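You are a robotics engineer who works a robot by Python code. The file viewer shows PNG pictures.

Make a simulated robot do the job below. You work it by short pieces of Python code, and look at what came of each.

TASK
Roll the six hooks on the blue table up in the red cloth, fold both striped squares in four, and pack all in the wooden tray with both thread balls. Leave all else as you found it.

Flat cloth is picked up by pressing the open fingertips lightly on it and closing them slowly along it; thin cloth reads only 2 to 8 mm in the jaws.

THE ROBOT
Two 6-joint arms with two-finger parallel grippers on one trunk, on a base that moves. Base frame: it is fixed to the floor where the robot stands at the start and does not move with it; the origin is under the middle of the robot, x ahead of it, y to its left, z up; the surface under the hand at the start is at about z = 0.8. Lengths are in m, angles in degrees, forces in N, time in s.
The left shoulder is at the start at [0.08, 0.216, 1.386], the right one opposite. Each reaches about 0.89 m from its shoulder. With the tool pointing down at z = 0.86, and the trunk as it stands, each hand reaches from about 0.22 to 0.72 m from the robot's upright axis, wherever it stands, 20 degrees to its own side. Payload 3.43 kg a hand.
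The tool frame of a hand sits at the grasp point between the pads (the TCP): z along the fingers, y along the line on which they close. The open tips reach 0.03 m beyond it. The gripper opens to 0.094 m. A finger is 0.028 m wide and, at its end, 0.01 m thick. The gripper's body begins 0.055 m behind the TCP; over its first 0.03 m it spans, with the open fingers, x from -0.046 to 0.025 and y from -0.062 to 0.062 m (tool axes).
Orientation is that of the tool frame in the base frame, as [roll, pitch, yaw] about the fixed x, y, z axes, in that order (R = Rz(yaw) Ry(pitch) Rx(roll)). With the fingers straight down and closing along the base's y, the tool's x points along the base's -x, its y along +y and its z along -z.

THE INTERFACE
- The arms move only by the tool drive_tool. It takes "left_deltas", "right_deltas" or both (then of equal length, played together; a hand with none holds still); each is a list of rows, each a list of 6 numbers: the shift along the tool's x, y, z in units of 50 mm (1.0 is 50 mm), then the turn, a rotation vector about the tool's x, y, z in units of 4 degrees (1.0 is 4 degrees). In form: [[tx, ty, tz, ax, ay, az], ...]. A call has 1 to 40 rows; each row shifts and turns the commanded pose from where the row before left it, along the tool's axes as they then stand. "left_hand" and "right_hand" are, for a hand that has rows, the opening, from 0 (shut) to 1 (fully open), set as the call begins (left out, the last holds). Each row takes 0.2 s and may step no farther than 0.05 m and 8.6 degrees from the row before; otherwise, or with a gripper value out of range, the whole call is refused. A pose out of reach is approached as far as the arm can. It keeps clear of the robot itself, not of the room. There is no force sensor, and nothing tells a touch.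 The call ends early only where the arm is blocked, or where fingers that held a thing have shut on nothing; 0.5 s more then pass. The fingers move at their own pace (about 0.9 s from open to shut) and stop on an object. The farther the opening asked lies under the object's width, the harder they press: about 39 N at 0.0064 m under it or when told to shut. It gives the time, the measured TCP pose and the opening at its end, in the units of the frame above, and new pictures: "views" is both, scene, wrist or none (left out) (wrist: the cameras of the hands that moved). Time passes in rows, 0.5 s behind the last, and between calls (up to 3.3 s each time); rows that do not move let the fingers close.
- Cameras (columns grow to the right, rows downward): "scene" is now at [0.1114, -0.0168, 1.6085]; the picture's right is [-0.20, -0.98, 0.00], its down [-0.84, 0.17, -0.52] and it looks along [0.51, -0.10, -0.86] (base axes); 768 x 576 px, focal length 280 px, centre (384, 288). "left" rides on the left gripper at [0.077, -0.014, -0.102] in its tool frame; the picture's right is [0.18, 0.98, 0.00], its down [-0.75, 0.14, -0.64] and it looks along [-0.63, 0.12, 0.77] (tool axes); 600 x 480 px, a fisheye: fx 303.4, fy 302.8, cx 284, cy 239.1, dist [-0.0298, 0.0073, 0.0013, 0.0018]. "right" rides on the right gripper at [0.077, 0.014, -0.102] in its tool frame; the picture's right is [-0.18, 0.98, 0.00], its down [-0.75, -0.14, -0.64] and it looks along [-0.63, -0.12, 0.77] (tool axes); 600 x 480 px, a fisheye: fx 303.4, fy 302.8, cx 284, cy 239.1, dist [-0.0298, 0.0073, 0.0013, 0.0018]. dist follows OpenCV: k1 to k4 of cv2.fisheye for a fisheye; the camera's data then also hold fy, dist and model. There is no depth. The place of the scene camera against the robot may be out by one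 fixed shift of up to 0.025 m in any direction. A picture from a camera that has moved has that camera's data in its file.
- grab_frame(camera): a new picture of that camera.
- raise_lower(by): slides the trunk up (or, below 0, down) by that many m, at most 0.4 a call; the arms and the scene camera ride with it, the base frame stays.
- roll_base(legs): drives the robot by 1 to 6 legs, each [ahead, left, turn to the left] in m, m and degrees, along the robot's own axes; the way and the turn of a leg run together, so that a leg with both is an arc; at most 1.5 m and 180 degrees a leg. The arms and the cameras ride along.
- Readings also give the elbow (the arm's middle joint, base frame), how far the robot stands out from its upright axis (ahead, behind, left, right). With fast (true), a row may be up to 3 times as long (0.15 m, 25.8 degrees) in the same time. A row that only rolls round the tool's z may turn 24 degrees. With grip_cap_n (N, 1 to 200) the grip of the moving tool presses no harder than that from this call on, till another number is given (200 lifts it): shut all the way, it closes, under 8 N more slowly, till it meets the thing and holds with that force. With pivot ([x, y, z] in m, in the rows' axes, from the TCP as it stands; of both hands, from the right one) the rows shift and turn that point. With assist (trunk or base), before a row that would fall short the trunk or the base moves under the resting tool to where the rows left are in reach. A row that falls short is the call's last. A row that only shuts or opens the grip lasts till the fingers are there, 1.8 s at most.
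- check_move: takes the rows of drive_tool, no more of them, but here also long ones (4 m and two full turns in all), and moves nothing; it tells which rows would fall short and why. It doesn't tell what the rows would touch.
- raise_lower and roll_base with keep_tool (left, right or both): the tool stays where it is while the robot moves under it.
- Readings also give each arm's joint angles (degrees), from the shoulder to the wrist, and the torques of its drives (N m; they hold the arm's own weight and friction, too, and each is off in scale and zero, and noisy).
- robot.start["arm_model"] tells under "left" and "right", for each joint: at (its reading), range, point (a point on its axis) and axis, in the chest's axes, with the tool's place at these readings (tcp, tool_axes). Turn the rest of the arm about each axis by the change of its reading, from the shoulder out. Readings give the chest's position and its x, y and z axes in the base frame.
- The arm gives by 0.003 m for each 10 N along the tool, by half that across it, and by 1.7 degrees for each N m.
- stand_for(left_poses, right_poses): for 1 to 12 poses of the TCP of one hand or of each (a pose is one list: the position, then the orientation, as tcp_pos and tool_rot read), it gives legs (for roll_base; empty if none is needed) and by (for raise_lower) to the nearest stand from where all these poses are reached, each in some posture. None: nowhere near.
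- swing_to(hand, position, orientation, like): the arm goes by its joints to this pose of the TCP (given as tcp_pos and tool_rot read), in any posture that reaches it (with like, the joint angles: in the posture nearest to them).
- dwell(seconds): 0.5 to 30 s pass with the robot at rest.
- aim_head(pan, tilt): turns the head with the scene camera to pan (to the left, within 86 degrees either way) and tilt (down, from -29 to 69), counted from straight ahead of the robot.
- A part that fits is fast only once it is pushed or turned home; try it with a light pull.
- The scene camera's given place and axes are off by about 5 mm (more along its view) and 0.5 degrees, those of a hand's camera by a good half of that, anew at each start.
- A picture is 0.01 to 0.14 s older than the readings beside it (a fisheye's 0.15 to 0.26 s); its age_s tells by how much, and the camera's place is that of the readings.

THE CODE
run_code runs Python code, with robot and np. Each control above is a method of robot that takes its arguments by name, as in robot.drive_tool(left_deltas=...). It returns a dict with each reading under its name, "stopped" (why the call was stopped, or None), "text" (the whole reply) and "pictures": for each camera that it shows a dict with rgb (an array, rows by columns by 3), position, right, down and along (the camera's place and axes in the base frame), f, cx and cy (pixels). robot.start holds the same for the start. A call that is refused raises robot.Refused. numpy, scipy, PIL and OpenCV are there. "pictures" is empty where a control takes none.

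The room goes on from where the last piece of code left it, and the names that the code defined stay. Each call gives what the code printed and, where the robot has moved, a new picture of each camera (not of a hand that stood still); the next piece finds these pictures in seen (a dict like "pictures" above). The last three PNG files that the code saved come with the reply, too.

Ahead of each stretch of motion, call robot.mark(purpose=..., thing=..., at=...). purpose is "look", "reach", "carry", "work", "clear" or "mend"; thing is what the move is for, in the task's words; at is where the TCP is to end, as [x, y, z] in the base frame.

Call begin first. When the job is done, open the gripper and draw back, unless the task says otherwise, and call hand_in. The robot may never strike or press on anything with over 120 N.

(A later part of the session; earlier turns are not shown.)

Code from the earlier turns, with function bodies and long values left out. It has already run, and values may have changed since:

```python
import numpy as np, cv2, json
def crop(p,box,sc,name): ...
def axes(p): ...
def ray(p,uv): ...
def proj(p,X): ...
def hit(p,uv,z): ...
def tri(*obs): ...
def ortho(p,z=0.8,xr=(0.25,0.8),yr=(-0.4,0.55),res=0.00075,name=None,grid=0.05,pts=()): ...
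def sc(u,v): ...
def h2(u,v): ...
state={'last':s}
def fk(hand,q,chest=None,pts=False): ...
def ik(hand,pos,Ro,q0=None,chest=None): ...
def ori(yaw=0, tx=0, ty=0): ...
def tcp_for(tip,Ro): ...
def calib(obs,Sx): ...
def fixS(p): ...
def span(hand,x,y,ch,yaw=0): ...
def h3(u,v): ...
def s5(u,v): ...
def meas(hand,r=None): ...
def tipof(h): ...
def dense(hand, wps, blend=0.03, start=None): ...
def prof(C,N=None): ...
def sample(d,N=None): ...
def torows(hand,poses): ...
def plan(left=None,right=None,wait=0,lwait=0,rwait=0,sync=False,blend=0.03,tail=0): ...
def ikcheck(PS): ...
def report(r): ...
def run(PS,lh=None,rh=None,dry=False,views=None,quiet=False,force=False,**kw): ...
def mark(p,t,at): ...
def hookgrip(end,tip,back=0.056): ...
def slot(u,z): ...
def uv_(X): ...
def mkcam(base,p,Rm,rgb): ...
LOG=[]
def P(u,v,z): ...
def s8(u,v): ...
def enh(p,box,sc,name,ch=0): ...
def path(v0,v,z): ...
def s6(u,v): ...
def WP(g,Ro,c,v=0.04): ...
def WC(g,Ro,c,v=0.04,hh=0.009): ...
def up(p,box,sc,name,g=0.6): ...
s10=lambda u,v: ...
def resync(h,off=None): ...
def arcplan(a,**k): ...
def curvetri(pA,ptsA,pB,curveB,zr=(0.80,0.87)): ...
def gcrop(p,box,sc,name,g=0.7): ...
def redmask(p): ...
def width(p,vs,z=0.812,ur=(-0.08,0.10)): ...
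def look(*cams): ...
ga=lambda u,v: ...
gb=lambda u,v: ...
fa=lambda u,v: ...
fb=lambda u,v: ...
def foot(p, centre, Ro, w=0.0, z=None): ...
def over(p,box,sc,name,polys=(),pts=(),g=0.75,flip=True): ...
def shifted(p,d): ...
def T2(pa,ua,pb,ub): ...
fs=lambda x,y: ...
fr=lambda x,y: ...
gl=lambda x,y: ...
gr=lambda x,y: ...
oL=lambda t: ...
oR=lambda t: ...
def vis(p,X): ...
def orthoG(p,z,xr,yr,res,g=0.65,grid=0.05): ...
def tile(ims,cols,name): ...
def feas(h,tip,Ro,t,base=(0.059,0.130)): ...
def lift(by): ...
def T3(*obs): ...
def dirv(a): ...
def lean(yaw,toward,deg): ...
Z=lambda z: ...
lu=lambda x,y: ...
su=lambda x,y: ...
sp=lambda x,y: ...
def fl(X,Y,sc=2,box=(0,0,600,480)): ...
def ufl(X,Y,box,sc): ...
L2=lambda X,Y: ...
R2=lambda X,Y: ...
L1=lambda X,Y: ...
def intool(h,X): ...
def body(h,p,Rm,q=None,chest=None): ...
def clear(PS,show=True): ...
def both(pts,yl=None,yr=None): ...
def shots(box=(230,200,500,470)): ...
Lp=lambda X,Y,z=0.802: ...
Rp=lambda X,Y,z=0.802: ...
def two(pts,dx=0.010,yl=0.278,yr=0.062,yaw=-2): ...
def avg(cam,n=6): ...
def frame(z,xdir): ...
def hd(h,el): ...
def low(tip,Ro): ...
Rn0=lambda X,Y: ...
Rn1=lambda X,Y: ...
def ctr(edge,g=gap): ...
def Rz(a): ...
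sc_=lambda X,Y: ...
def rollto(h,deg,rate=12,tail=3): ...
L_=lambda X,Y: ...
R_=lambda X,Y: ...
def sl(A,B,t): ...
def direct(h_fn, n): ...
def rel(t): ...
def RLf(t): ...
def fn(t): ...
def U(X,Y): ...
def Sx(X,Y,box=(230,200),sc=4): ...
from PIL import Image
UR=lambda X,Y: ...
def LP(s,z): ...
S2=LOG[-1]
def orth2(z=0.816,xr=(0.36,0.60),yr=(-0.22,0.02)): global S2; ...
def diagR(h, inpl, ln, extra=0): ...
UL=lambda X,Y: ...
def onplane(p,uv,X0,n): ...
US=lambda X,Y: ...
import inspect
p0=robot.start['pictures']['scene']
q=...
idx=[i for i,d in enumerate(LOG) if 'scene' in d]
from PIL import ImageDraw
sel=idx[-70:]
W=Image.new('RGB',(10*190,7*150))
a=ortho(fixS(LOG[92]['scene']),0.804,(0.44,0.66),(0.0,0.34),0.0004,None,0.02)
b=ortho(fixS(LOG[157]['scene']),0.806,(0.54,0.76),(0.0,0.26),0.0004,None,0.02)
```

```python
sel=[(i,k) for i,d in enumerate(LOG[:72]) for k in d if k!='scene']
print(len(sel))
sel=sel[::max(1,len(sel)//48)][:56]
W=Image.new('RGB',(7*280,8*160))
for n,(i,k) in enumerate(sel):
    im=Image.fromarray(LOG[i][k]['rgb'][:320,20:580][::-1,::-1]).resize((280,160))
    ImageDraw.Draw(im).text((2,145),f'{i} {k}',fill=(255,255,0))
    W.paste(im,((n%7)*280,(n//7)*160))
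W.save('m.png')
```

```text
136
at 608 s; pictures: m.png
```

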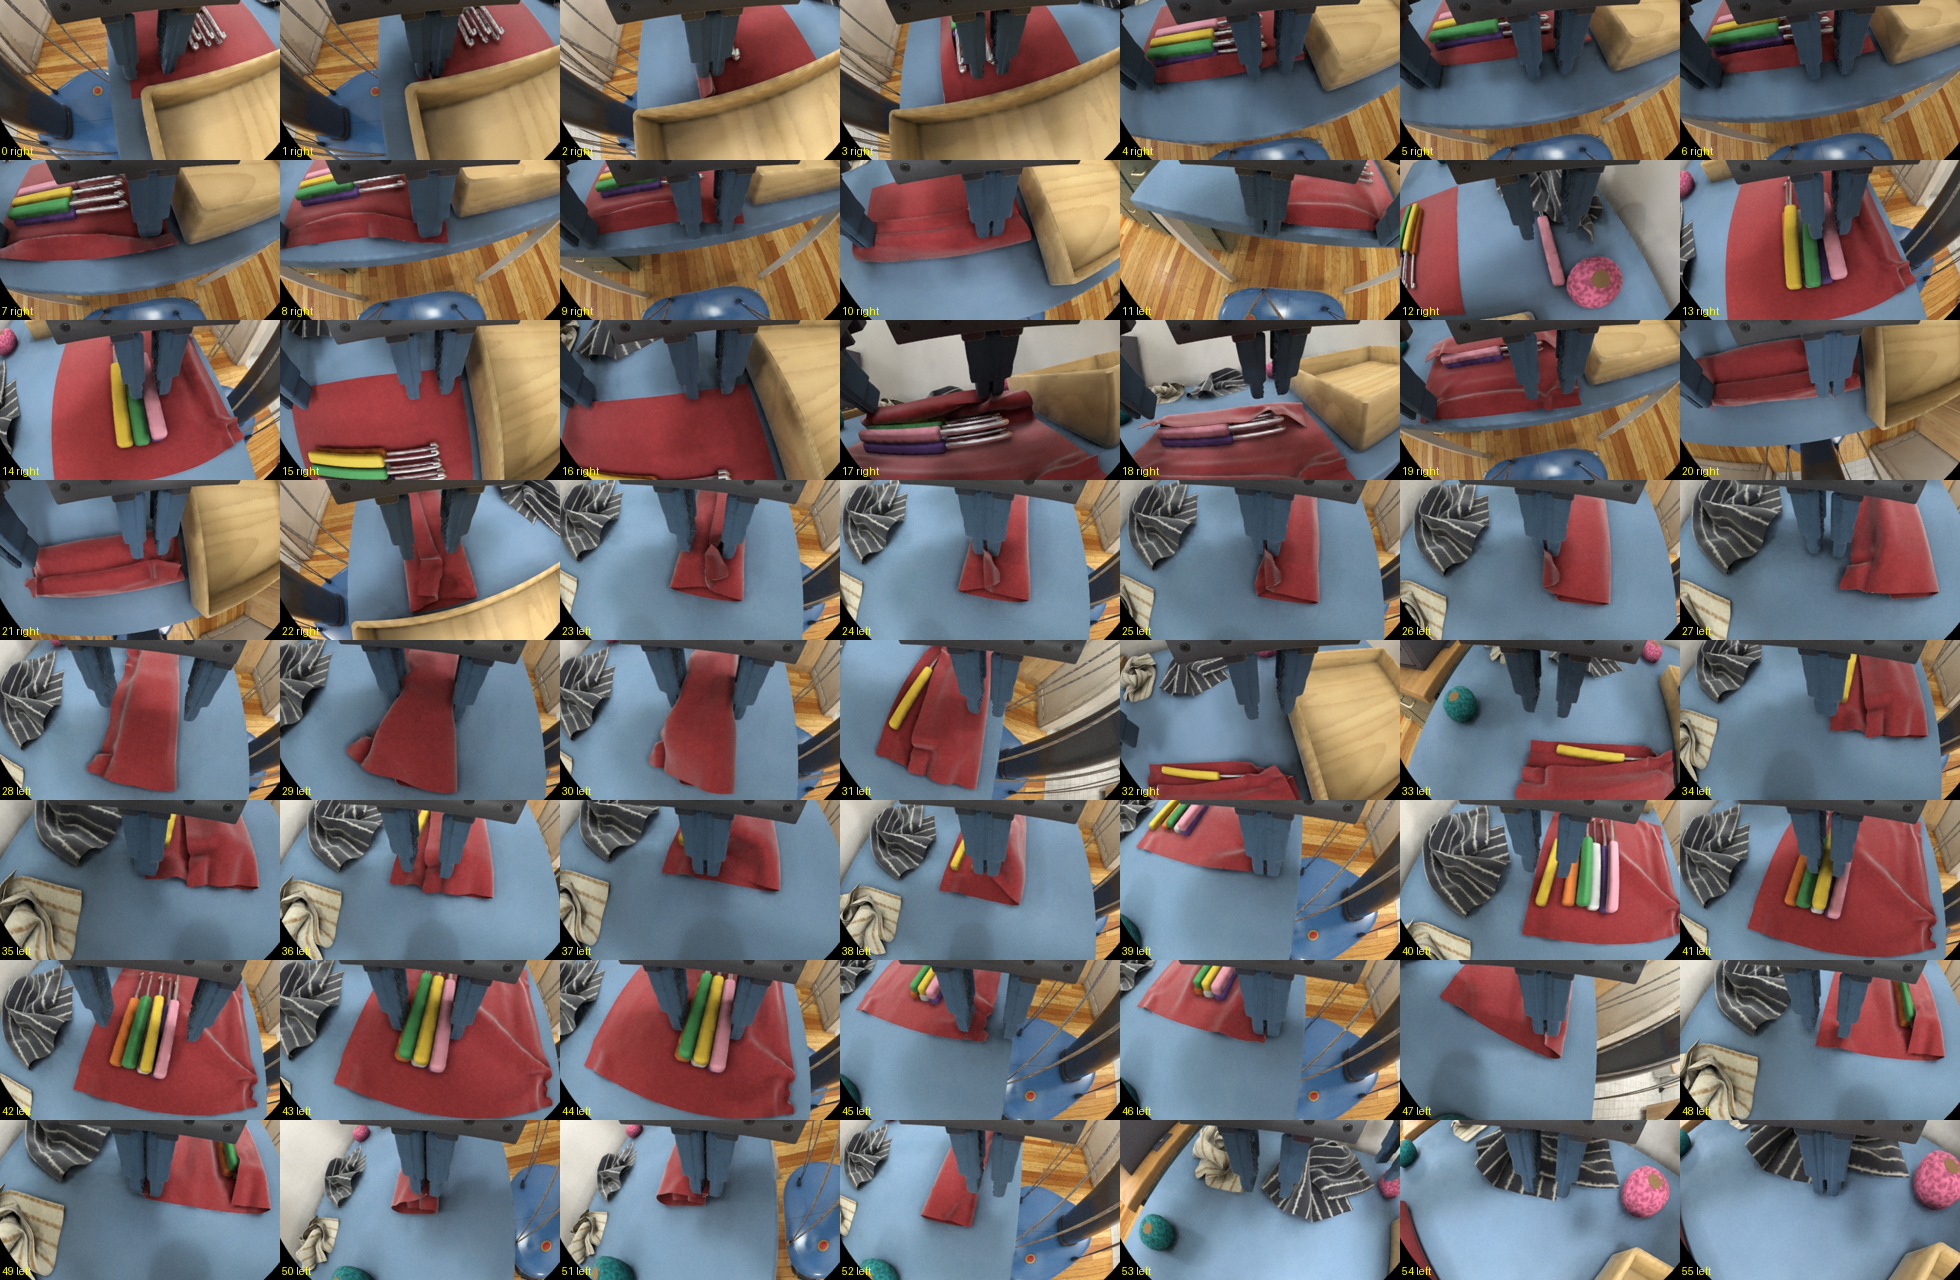

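```python
def mont(sel,name,cols=2,box=(20,0,580,320),sc=1.6):
    w,h=int((box[2]-box[0])*sc),int((box[3]-box[1])*sc)
    W=Image.new('RGB',(cols*w,((len(sel)+cols-1)//cols)*h))
    for n,(i,k) in enumerate(sel):
        im=Image.fromarray(LOG[i][k]['rgb'][box[1]:box[3],box[0]:box[2]][::-1,::-1]).resize((w,h),Image.BICUBIC)
        ImageDraw.Draw(im).text((2,h-15),f'{i} {k}',fill=(255,255,0))
        W.paste(im,((n%cols)*w,(n//cols)*h))
    W.save(name)
print([(i,list(LOG[i])) for i in (28,29,30,44,50,51,52)])
mont([(i,k) for i in (44,50,51,52) for k in ('left','right') if k in LOG[i]],'m.png')
mont([(i,k) for i in (28,29,30) for k in ('left','right') if k in LOG[i]],'m2.png')
```

```text
[(28, ['left', 'right', 'scene']), (29, ['left', 'right']), (30, ['left', 'right', 'scene']), (44, ['scene', 'left', 'right']), (50, ['scene', 'left', 'right']), (51, ['scene', 'left', 'right']), (52, ['scene', 'left', 'right'])]
at 608 s; pictures: m2.png
```

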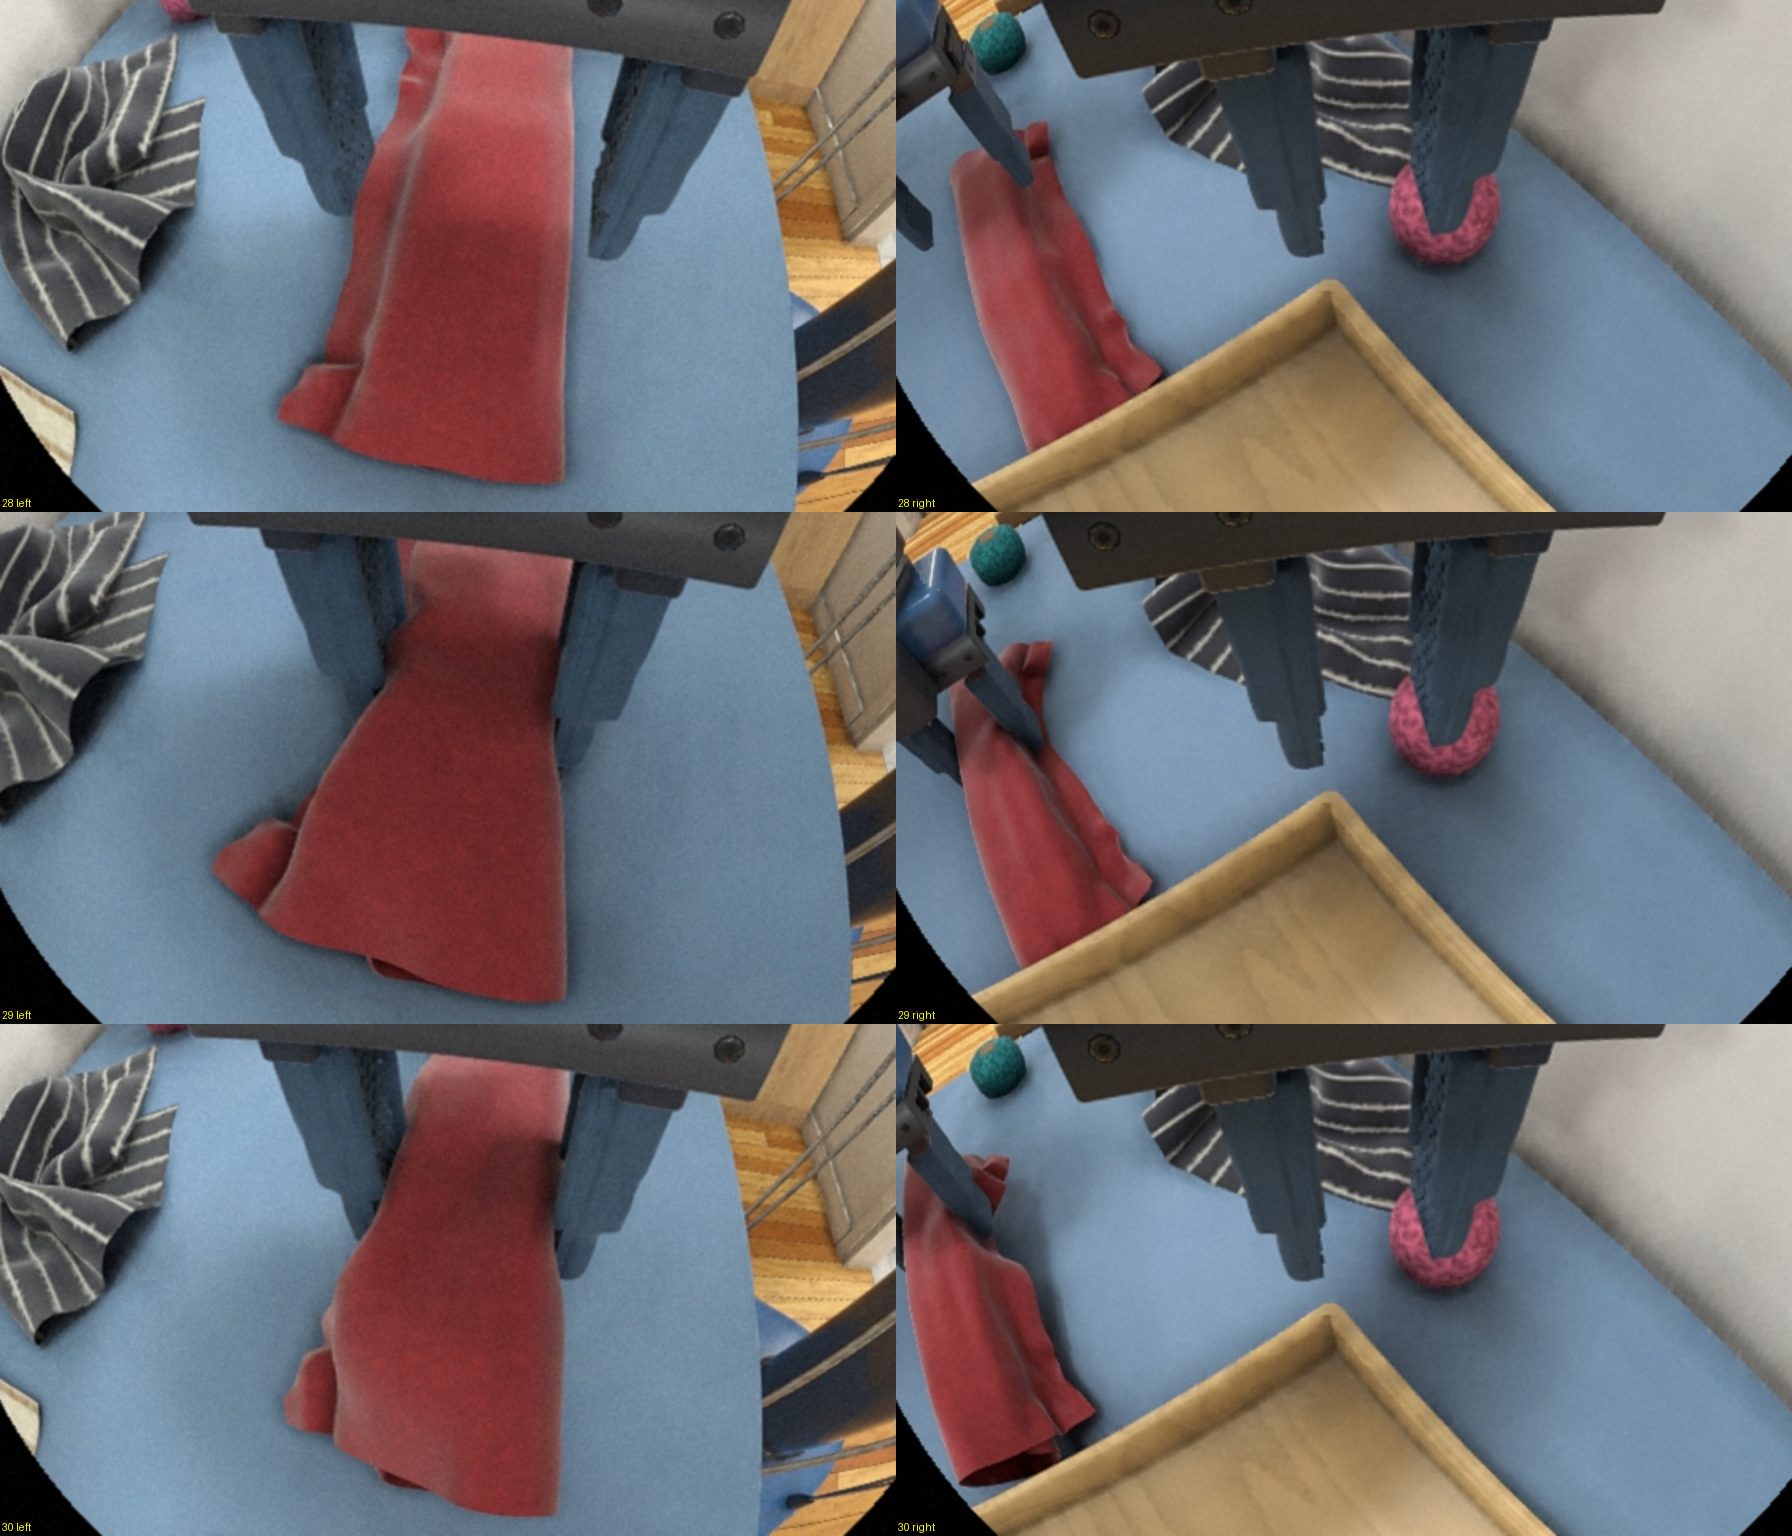

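View /workdir/runs/start0/m.png

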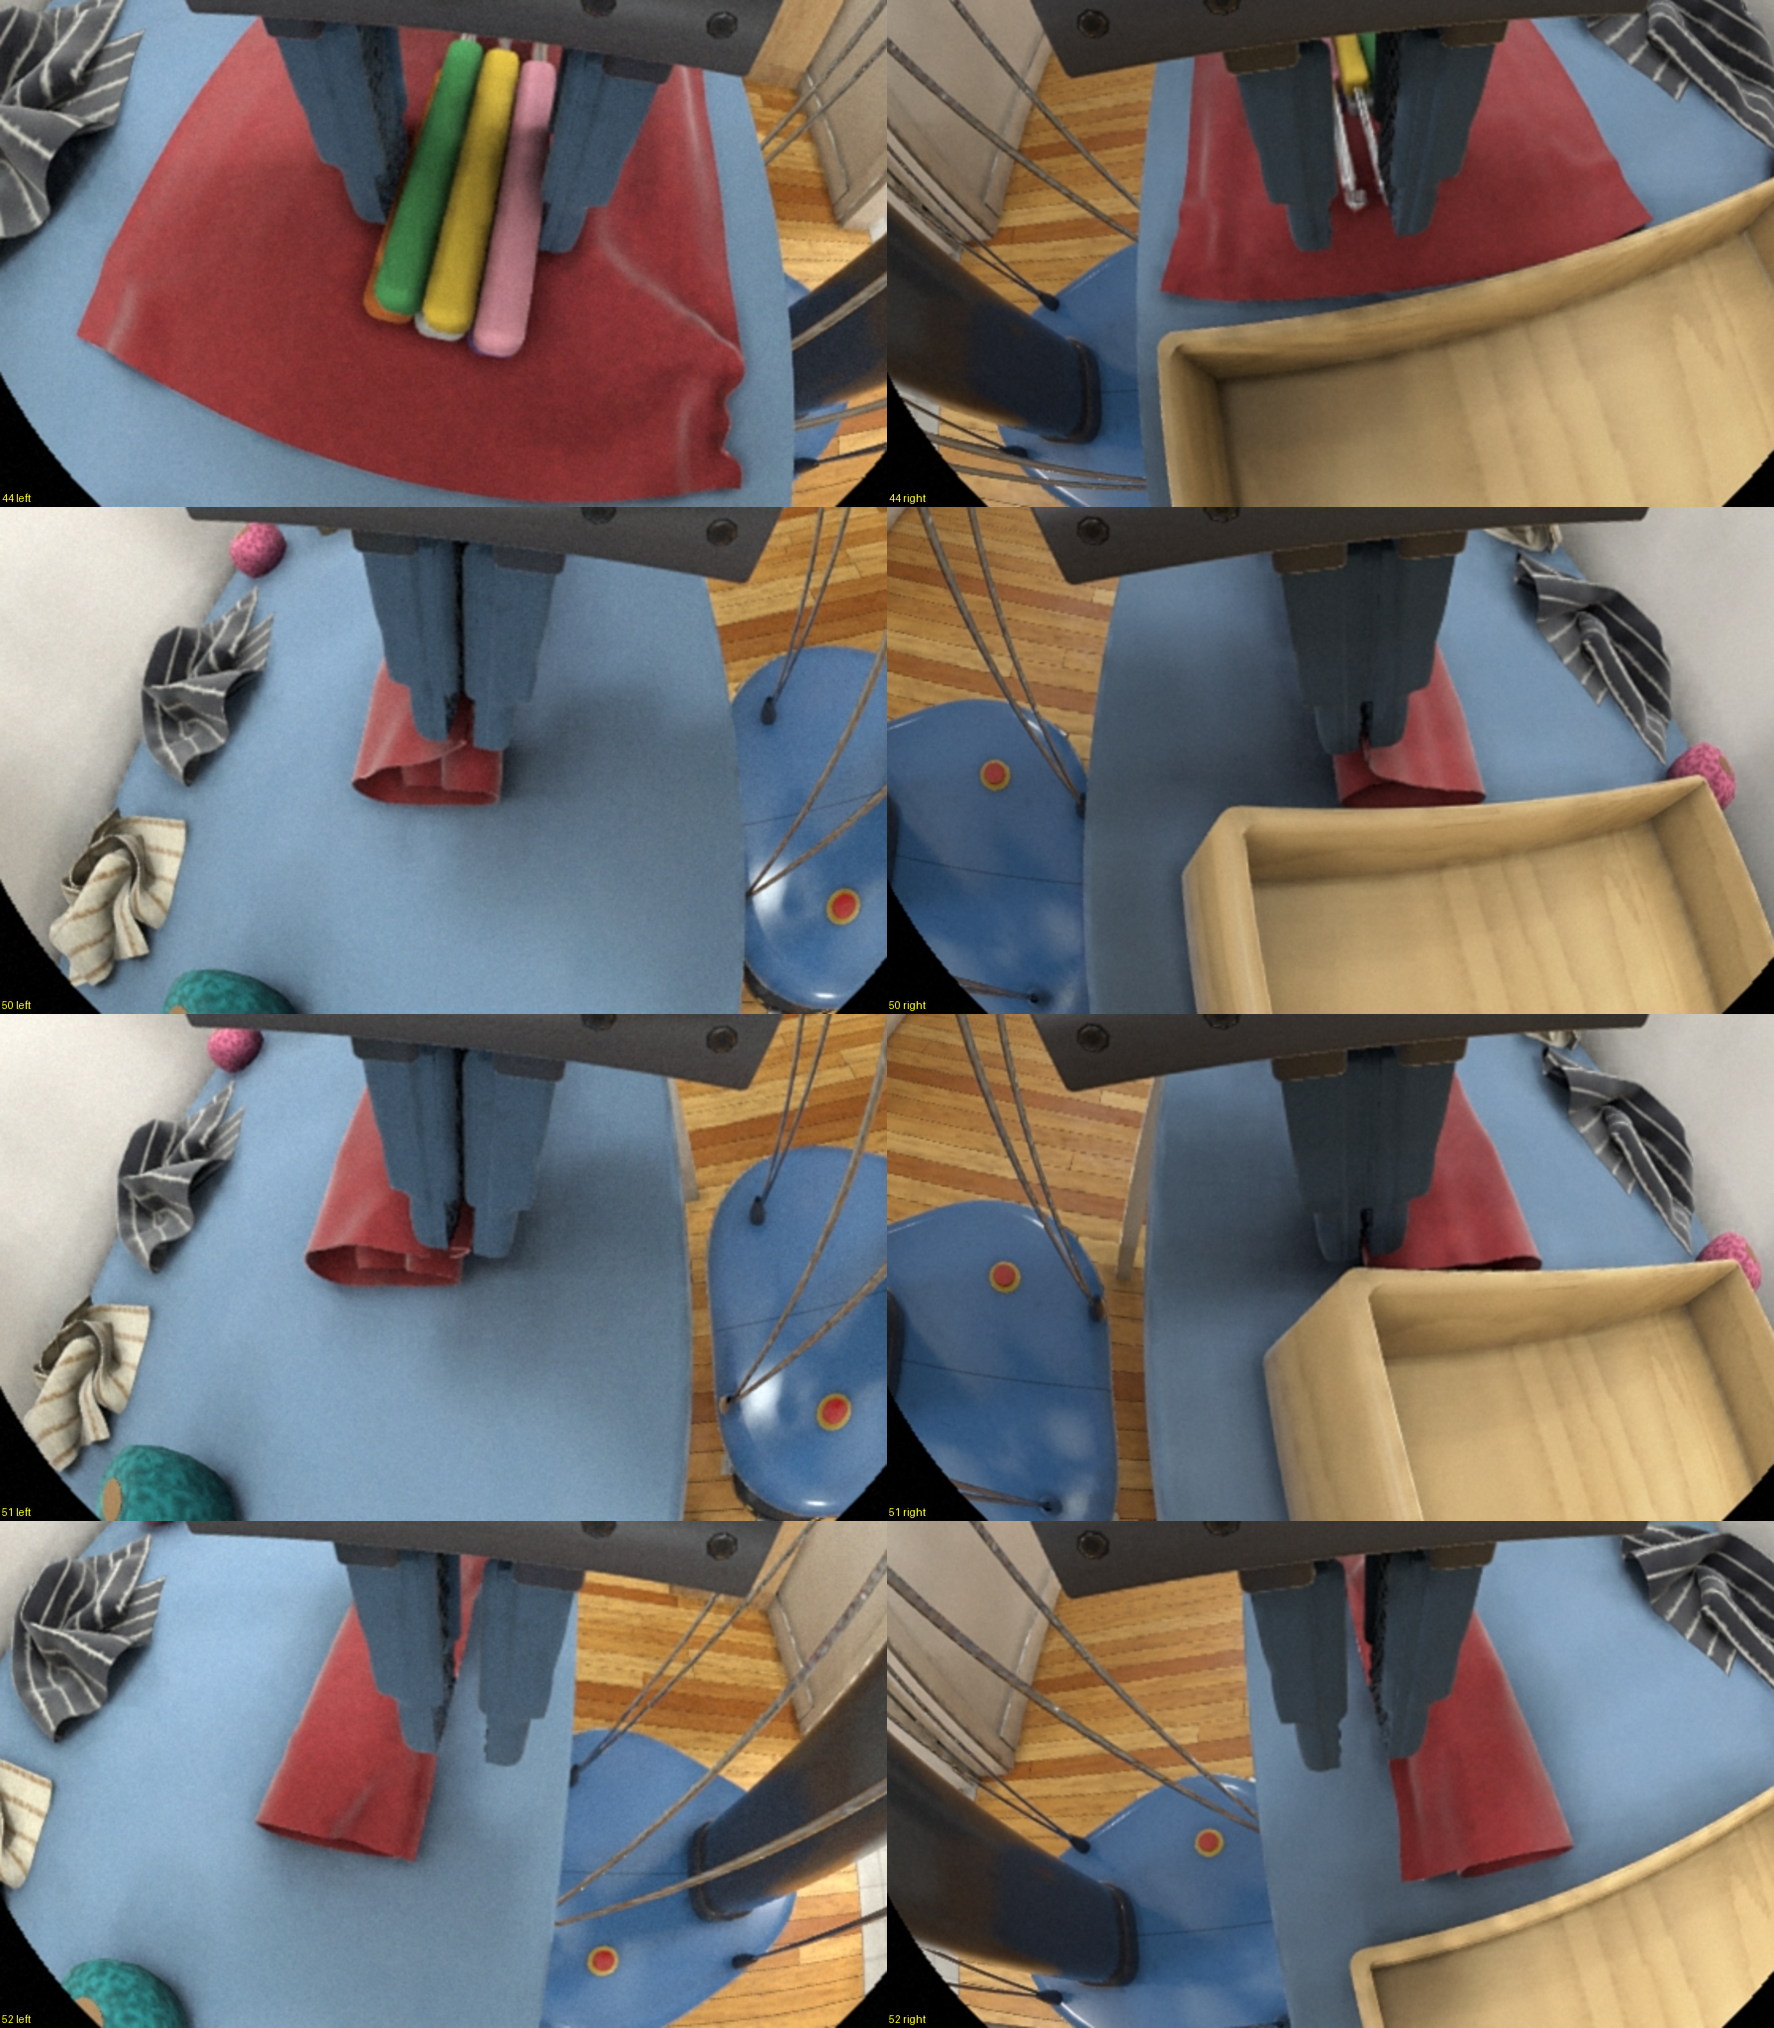

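```python
def rollposes(d,z,ll=14,rl=14,tx=0):
    return (P(-0.013,0.050,z)+d,ori(-93,tx,ll)),(P(-0.013,-0.058,z)+d,ori(87,tx,-rl))
print(P(-0.013,0.050,0.8),P(-0.013,-0.058,0.8),P(-0.013,0.122,0.8),P(-0.013,-0.108,0.8))
D=np.array([-0.024,-0.275,0])
for t in (0.02,0.08,0.12):
  for nm,d,z in(('pre',D*0,0.87),('grasp',D*0,0.802),('up',D*0,0.89),('mid',D/2,0.89),('over',D,0.89),('down',D,0.807)):
    a,b=rollposes(d,z)
    qa,ea=feas('left',*a,t);qb,eb=feas('right',*b,t)
    print(t,nm,np.round(qa),np.round(ea,4),np.round(qb),np.round(eb,4))
```

```text
[0.402 0.193 0.8  ] [0.396 0.085 0.8  ] [0.405 0.265 0.8  ] [0.393 0.035 0.8  ]
0.02 pre [ -20.  -11.    0.  118.   13. -101.  -70.] 0.0 [ -24.  -11.    0.  118.   13. -100.  -60.] 0.0
0.02 grasp [-20. -12.   0. 106.  13. -89. -73.] 0.0 [-24. -12.   0. 106.  13. -88. -63.] 0.0
0.02 up [ -20.  -11.    0.  121.   14. -105.  -69.] 0.0 [ -24.  -10.    0.  121.   13. -104.  -59.] 0.0
0.02 mid [ -43.   -1.    0.  111.   10. -100.  -47.] 0.0 [   5.  -16.    0.  126.   15. -110.  -87.] 0.0
0.02 over [-57.  14.   0.  92.   8. -94. -34.] 0.0 [  34.  -11.    0.  121.   13. -115. -116.] 7.9786
0.02 down [-57.  14.   0.  78.   8. -80. -36.] 0.0 [  35.  -12.    0.  107.   12. -103. -120.] 0.0
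0.08 pre [-20. -12.   0. 108.  13. -91. -72.] 0.0 [-24. -12.   0. 107.  13. -90. -62.] 0.0
0.08 grasp [-20. -11.   0.  94.  13. -79. -75.] 0.0 [-24. -11.   0.  94.  13. -78. -65.] 0.0
0.08 up [-20. -12.   0. 111.  13. -94. -71.] 0.0 [-24. -12.   0. 111.  13. -93. -62.] 0.0
0.08 mid [-43.  -2.   0. 102.  10. -90. -49.] 0.0 [  5. -17.   0. 116.  14. -99. -90.] 0.0
0.08 over [-57.  14.   0.  82.   8. -84. -36.] 0.0 [  35.  -12.    0.  111.   12. -107. -119.] 0.0
0.08 down [-57.  16.   0.  64.   8. -68. -38.] 0.0 [  35.  -10.    0.   95.   11.  -92. -122.] 0.0
0.12 pre [-20. -12.   0. 100.  13. -84. -74.] 0.0 [-24. -11.   0. 100.  13. -83. -64.] 0.0
0.12 grasp [-20.  -9.   0.  85.  14. -72. -77.] 0.0 [-24.  -9.   0.  85.  14. -71. -67.] 0.0
0.12 up [-20. -12.   0. 104.  13. -87. -73.] 0.0 [-24. -12.   0. 104.  13. -86. -63.] 0.0
0.12 mid [-43.  -2.   0.  94.  10. -83. -51.] 0.0 [  5. -17.   0. 108.  14. -92. -92.] 0.0
0.12 over [-57.  14.   0.  74.   8. -77. -37.] 0.0 [  35.  -11.    0.  103.   12. -100. -120.] 0.0
0.12 down [-57.  19.   0.  51.   9. -59. -40.] 0.0 [  35.   -9.    0.   86.   12.  -85. -123.] 0.0
at 608 s; pictures: none, as the robot has not moved
```

```python
def chk(PS):
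    a={h+'_deltas':torows(h,ps) for h,ps in PS.items()}
    return robot.check_move(**a)['text']
def chkway(ws):
    PS={'left':[(tcp_for(np.array(a[0]),a[1]),a[1]) for a,b in ws],'right':[(tcp_for(np.array(b[0]),b[1]),b[1]) for a,b in ws]}
    return PS
for ll,rl,tx in((14,14,0),(18,8,0),(20,4,0),(14,14,6),(10,10,0)):
    ws=[rollposes(d,z,ll,rl,tx) for d,z in((D*0,0.89),(D*0,0.802),(D*0,0.88),(D/2,0.88),(D*.75,0.88),(D,0.88),(D,0.85),(D,0.807))]
    PS=chkway(ws)
    print(ll,rl,tx,clear(PS,False))
    try: print(chk(PS)[:900])
    except Exception as e: print(e)
```

```text
14 14 0 (5, np.float64(0.063), 'body', 'fore', np.float64(0.108))
left hand would fall short: row 7, 8 (row 7: the arm would meet the robot's body; short by 0.023 m and 0.0 degrees; no clear posture reaches the last pose from here; it does with the base -0.1 m ahead and 0.0 to the left; it does with the tool turned by [1.0, 15.0, -4.0] degrees about the base axes; with assist the robot looks for a place from which the rows are in reach)
18 8 0 (5, np.float64(0.064), 'body', 'fore', np.float64(0.108))
every row is in reach
20 4 0 (0, np.float64(0.062), 'body', 'body', np.float64(0.108))
every row is in reach
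14 14 6 (5, np.float64(0.062), 'body', 'fore', np.float64(0.108))
right hand would fall short: row 5, 6 (row 5: joint 5 at its end (1 is at the shoulder); short by 0.046 m and 0.0 degrees; another posture of the arm reaches the last pose; with assist the robot looks for a place from which the rows are in reach)
10 10 0 (5, np.float64(0.05), 'body', 'fore', np.float64(0.108))
left hand would fall short: row 6, 7, 8 (row 6: the arm would meet the robot's body; short by 0.017 m and 0.0 degrees; no clear posture reaches the last pose from here; it does with the base -0.1 m ahead and 0.0 to the left; it does with the tool turned by [1.0, 15.0, -3.0] degrees about the base axes; with assist the robot looks for a place from which the rows are in reach)
at 608 s; pictures: scene
```

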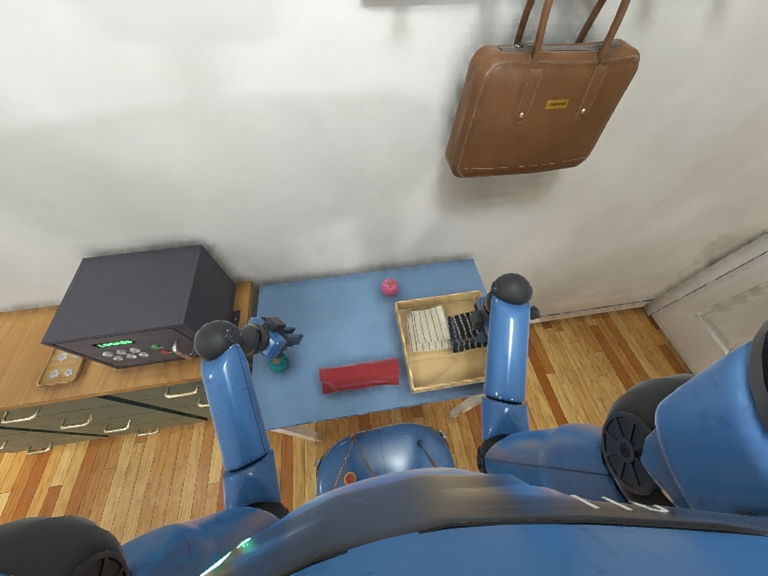

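```python
for ll,rl,tx in((20,4,0),(22,4,0),(24,2,0)):
  for dd in ((0,0),(-0.012,0),(0,-0.015),(-0.012,-0.015),(0.015,0)):
    D2=D+np.array([*dd,0])
    ws=[rollposes(d,z,ll,rl,tx) for d,z in((D*0,0.89),(D*0,0.802),(D*0,0.89),(D2/2,0.89),(D2*.75,0.89),(D2,0.89),(D2,0.85),(D2,0.805))]
    PS=chkway(ws)
    print(ll,rl,dd,chk(PS)[:140])
print(state['last']['text'][-900:])
sc=LOG[-2]['scene'] if 'scene' in LOG[-2] else S2['scene']
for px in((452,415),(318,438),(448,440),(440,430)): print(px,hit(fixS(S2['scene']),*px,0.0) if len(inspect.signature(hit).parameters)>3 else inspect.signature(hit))
```

```text
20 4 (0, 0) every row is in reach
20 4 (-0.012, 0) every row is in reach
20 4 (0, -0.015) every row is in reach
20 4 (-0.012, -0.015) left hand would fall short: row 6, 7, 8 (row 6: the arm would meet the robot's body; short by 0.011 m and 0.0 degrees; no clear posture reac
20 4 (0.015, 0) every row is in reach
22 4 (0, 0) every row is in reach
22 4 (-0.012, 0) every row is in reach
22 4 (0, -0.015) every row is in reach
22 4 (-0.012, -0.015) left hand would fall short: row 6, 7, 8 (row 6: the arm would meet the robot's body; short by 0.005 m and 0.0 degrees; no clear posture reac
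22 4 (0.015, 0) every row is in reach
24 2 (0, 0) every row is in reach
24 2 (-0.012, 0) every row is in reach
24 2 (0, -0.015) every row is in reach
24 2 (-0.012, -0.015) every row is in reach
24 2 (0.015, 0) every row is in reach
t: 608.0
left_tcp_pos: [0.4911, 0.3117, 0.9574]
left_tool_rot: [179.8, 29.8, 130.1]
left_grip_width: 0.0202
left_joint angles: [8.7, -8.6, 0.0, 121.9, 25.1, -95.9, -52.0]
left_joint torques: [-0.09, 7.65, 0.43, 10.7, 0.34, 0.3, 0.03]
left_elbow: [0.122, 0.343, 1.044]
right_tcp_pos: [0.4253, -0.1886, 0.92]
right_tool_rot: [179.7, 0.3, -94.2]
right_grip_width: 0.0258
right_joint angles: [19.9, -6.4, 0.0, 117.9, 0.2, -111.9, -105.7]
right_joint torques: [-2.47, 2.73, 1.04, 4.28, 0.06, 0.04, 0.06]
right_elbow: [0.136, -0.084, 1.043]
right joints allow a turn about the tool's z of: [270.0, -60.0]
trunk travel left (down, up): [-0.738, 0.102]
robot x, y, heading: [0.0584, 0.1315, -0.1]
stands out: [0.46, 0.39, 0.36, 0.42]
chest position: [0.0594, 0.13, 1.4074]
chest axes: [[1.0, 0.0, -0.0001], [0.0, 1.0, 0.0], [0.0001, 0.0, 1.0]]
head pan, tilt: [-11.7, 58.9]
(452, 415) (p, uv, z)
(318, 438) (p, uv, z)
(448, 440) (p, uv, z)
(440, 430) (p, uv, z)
at 608 s; pictures: scene
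```

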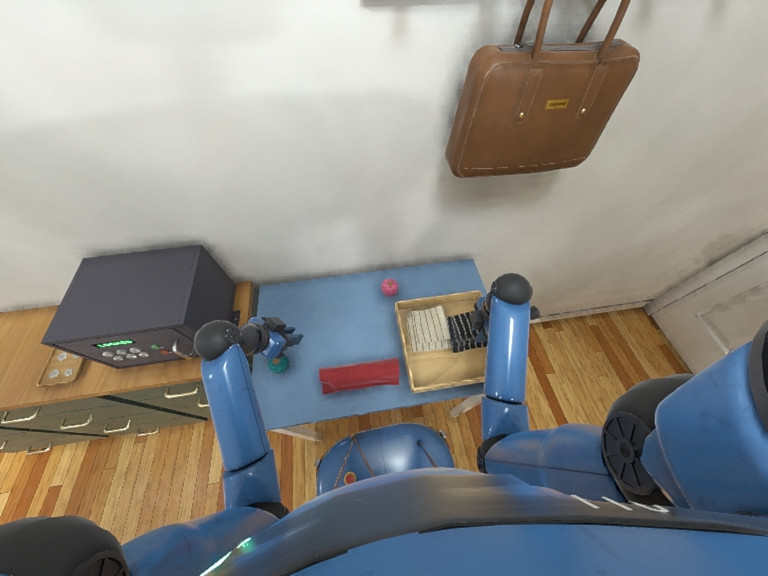

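```python
RL=ori(-93,0,22);RR=ori(87,0,-4)
aL=P(-0.016,0.056,0.858);aR=P(-0.016,-0.058,0.858)
mark('reach','red cloth roll with the six hooks',aL)
PS=plan(left=[(aL+[0.01,0.02,0.02],RL,0.03),(aL,RL,0.02)],right=[(np.array([0.41,-0.05,0.90]),RR,0.035),(np.array([0.40,0.06,0.885]),RR,0.03),(aR,RR,0.02)],sync=True)
print(clear(PS,False));txt=chk(PS);print(txt)
if 'every row' in txt:
    run(PS,lh=0.09,rh=0.09)
    S=shots((290,320,440,420))
```

```text
(10, np.float64(0.072), 'body', 'body', np.float64(0.114))
every row is in reach
11 rows
left tip [0.4   0.2   0.859] err mm [1.  0.5 0.7] deg 0.4 w 0.0904 q [-12.7, -14.0, 0.0, 116.1, 21.3, -96.3, -76.8]
right tip [0.394 0.087 0.858] err mm [1.1 1.3 0.2] deg 0.4 w 0.0904 q [-31.3, -8.4, 0.0, 113.9, 3.7, -103.7, -54.6]
t 610.6 stopped None chest [0.0594, 0.1301, 1.4074]
at 611 s; pictures: scene, right, left, s.png, l.png, r.png
```

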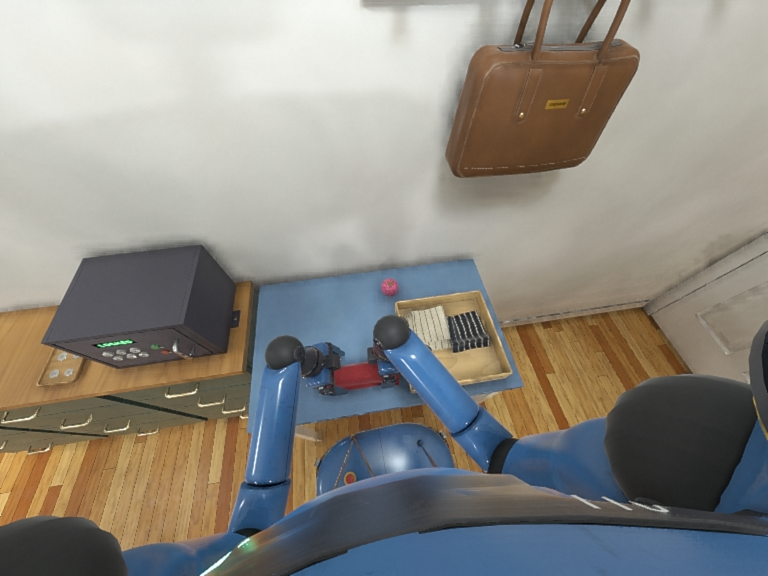

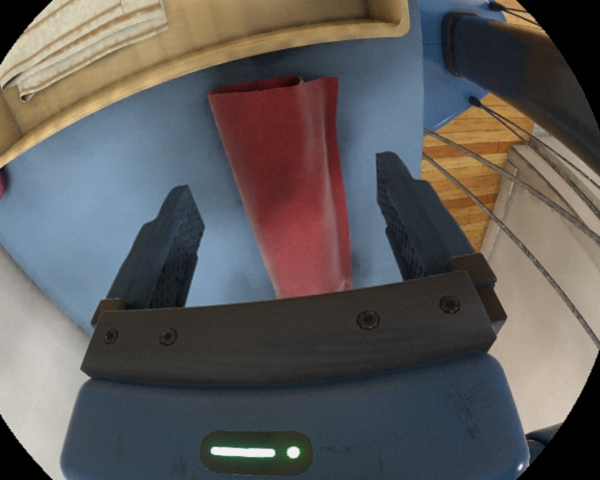

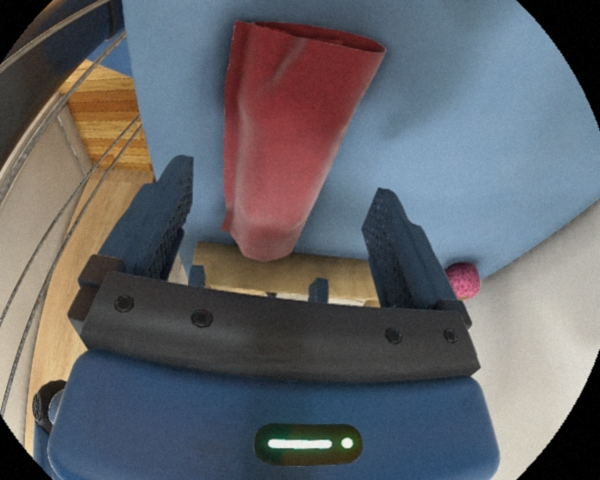

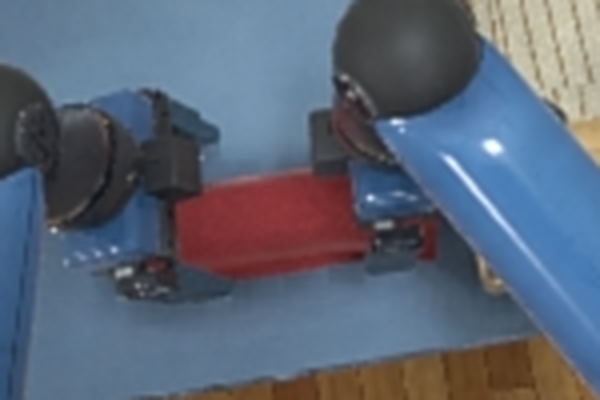

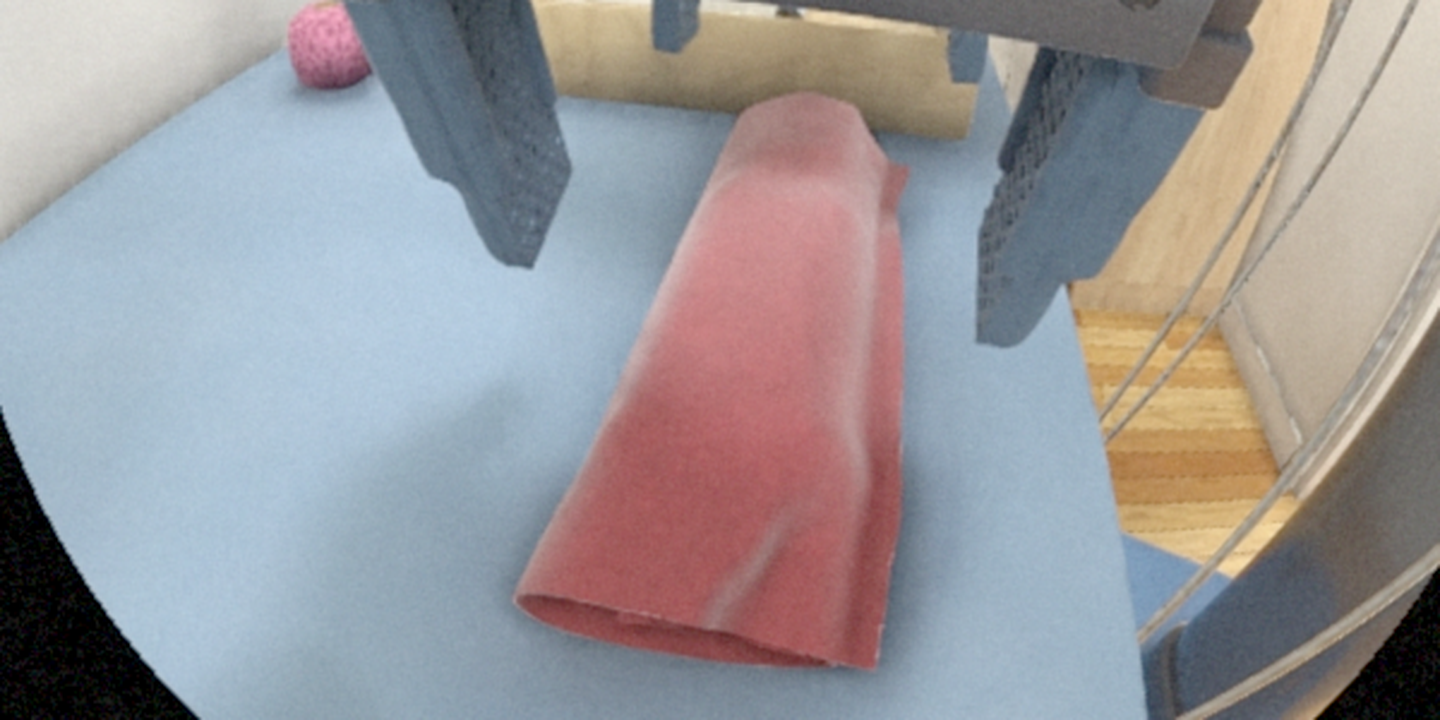

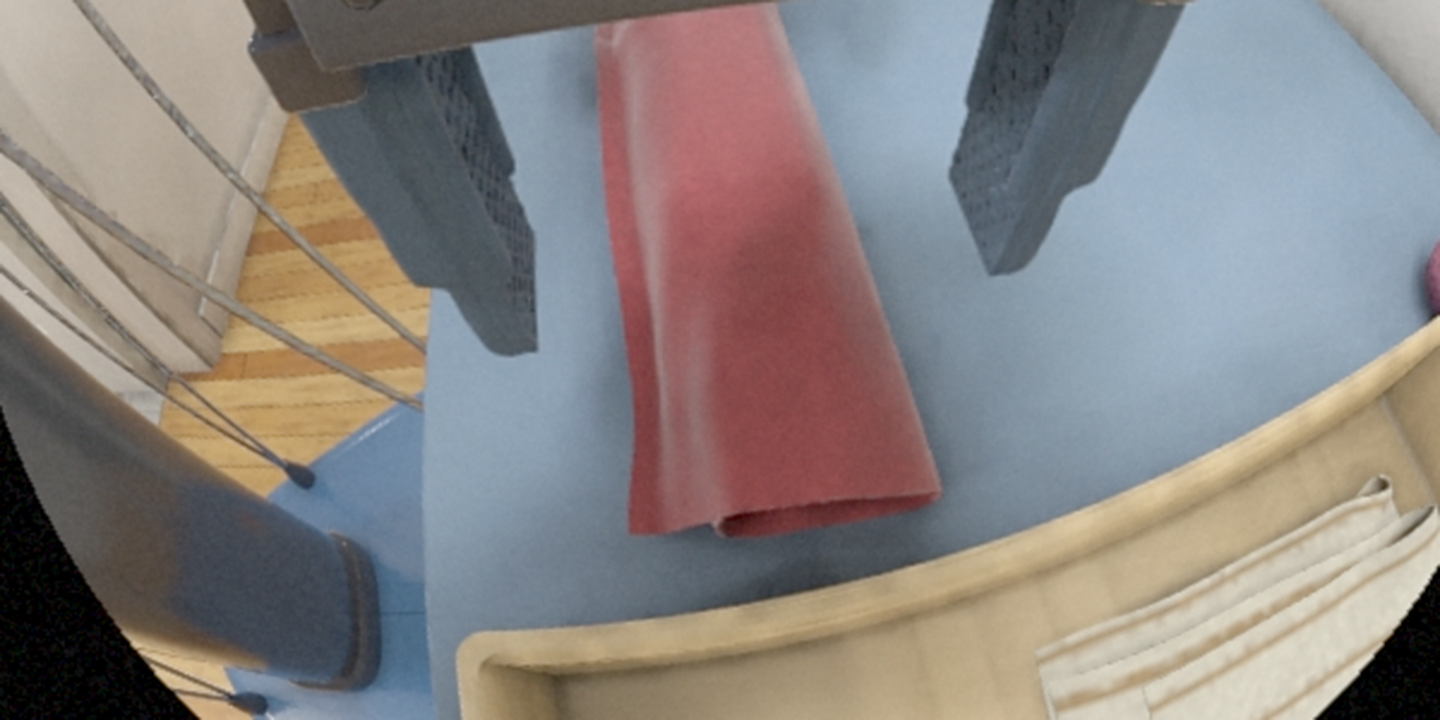

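```python
a=ortho(S['left'],0.803,(0.33,0.47),(0.02,0.29),0.0003,None,0.02);b=ortho(S['right'],0.803,(0.33,0.47),(0.02,0.29),0.0003,None,0.02)
c=ortho(S['left'],0.826,(0.33,0.47),(0.02,0.29),0.0003,None,0.02);d=ortho(S['right'],0.826,(0.33,0.47),(0.02,0.29),0.0003,None,0.02)
Image.fromarray(np.vstack([np.hstack([np.array(a),np.array(b)]),np.hstack([np.array(c),np.array(d)])])).save('o.png')
```

```text
at 611 s; pictures: o.png
```

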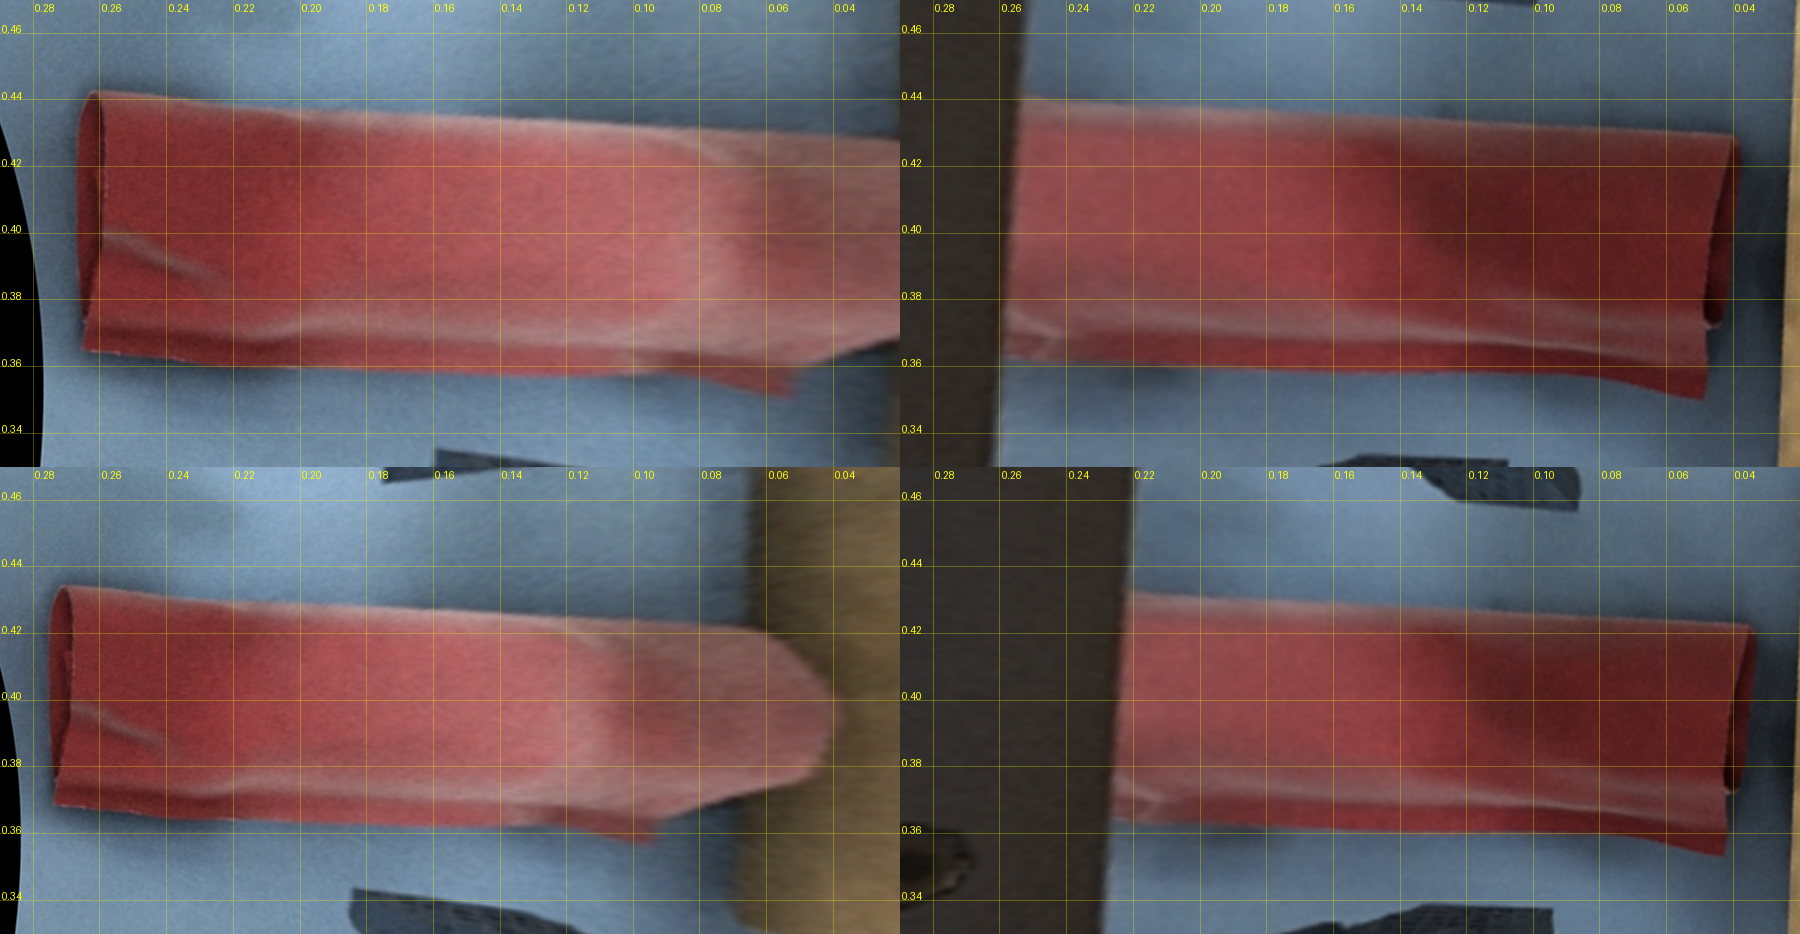

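```python
gL=P(-0.013,0.048,0.8070);gR=P(-0.012,-0.056,0.8040)
print(gL,gR)
mark('reach','red cloth roll with the six hooks',gL)
PS=plan(left=[(gL,RL,0.012)],right=[(gR,RR,0.012)],sync=True,tail=1)
print(chk(PS))
run(PS)
PS=plan(left=[],right=[],wait=10)
r=run(PS,lh=0.0,rh=0.0,grip_cap_n=6)
S=shots((290,320,440,420))
```

```text
[0.402 0.191 0.807] [0.397 0.087 0.804]
every row is in reach
7 rows
left tip [0.402 0.191 0.807] err mm [0.5 0.  0.4] deg 0.3 w 0.0904 q [-14.4, -13.5, 0.0, 106.4, 21.0, -87.2, -78.6]
right tip [0.398 0.088 0.804] err mm [0.7 0.8 0.1] deg 0.4 w 0.0904 q [-31.1, -8.4, 0.0, 104.2, 3.7, -93.9, -55.4]
t 612.3 stopped None chest [0.0594, 0.1301, 1.4074]
10 rows
left tip [0.4   0.192 0.808] err mm [-1.3  0.5  1. ] deg 0.3 w 0.0468 q [-14.3, -13.4, 0.0, 106.4, 21.1, -87.8, -78.6]
right tip [0.396 0.088 0.805] err mm [-1.   0.5  1.2] deg 0.5 w 0.0409 q [-31.1, -8.4, 0.0, 104.3, 3.7, -94.3, -55.3]
t 617.8 stopped None chest [0.0579, 0.1302, 1.4074]
at 618 s; pictures: scene, right, left, s.png, l.png, r.png
```

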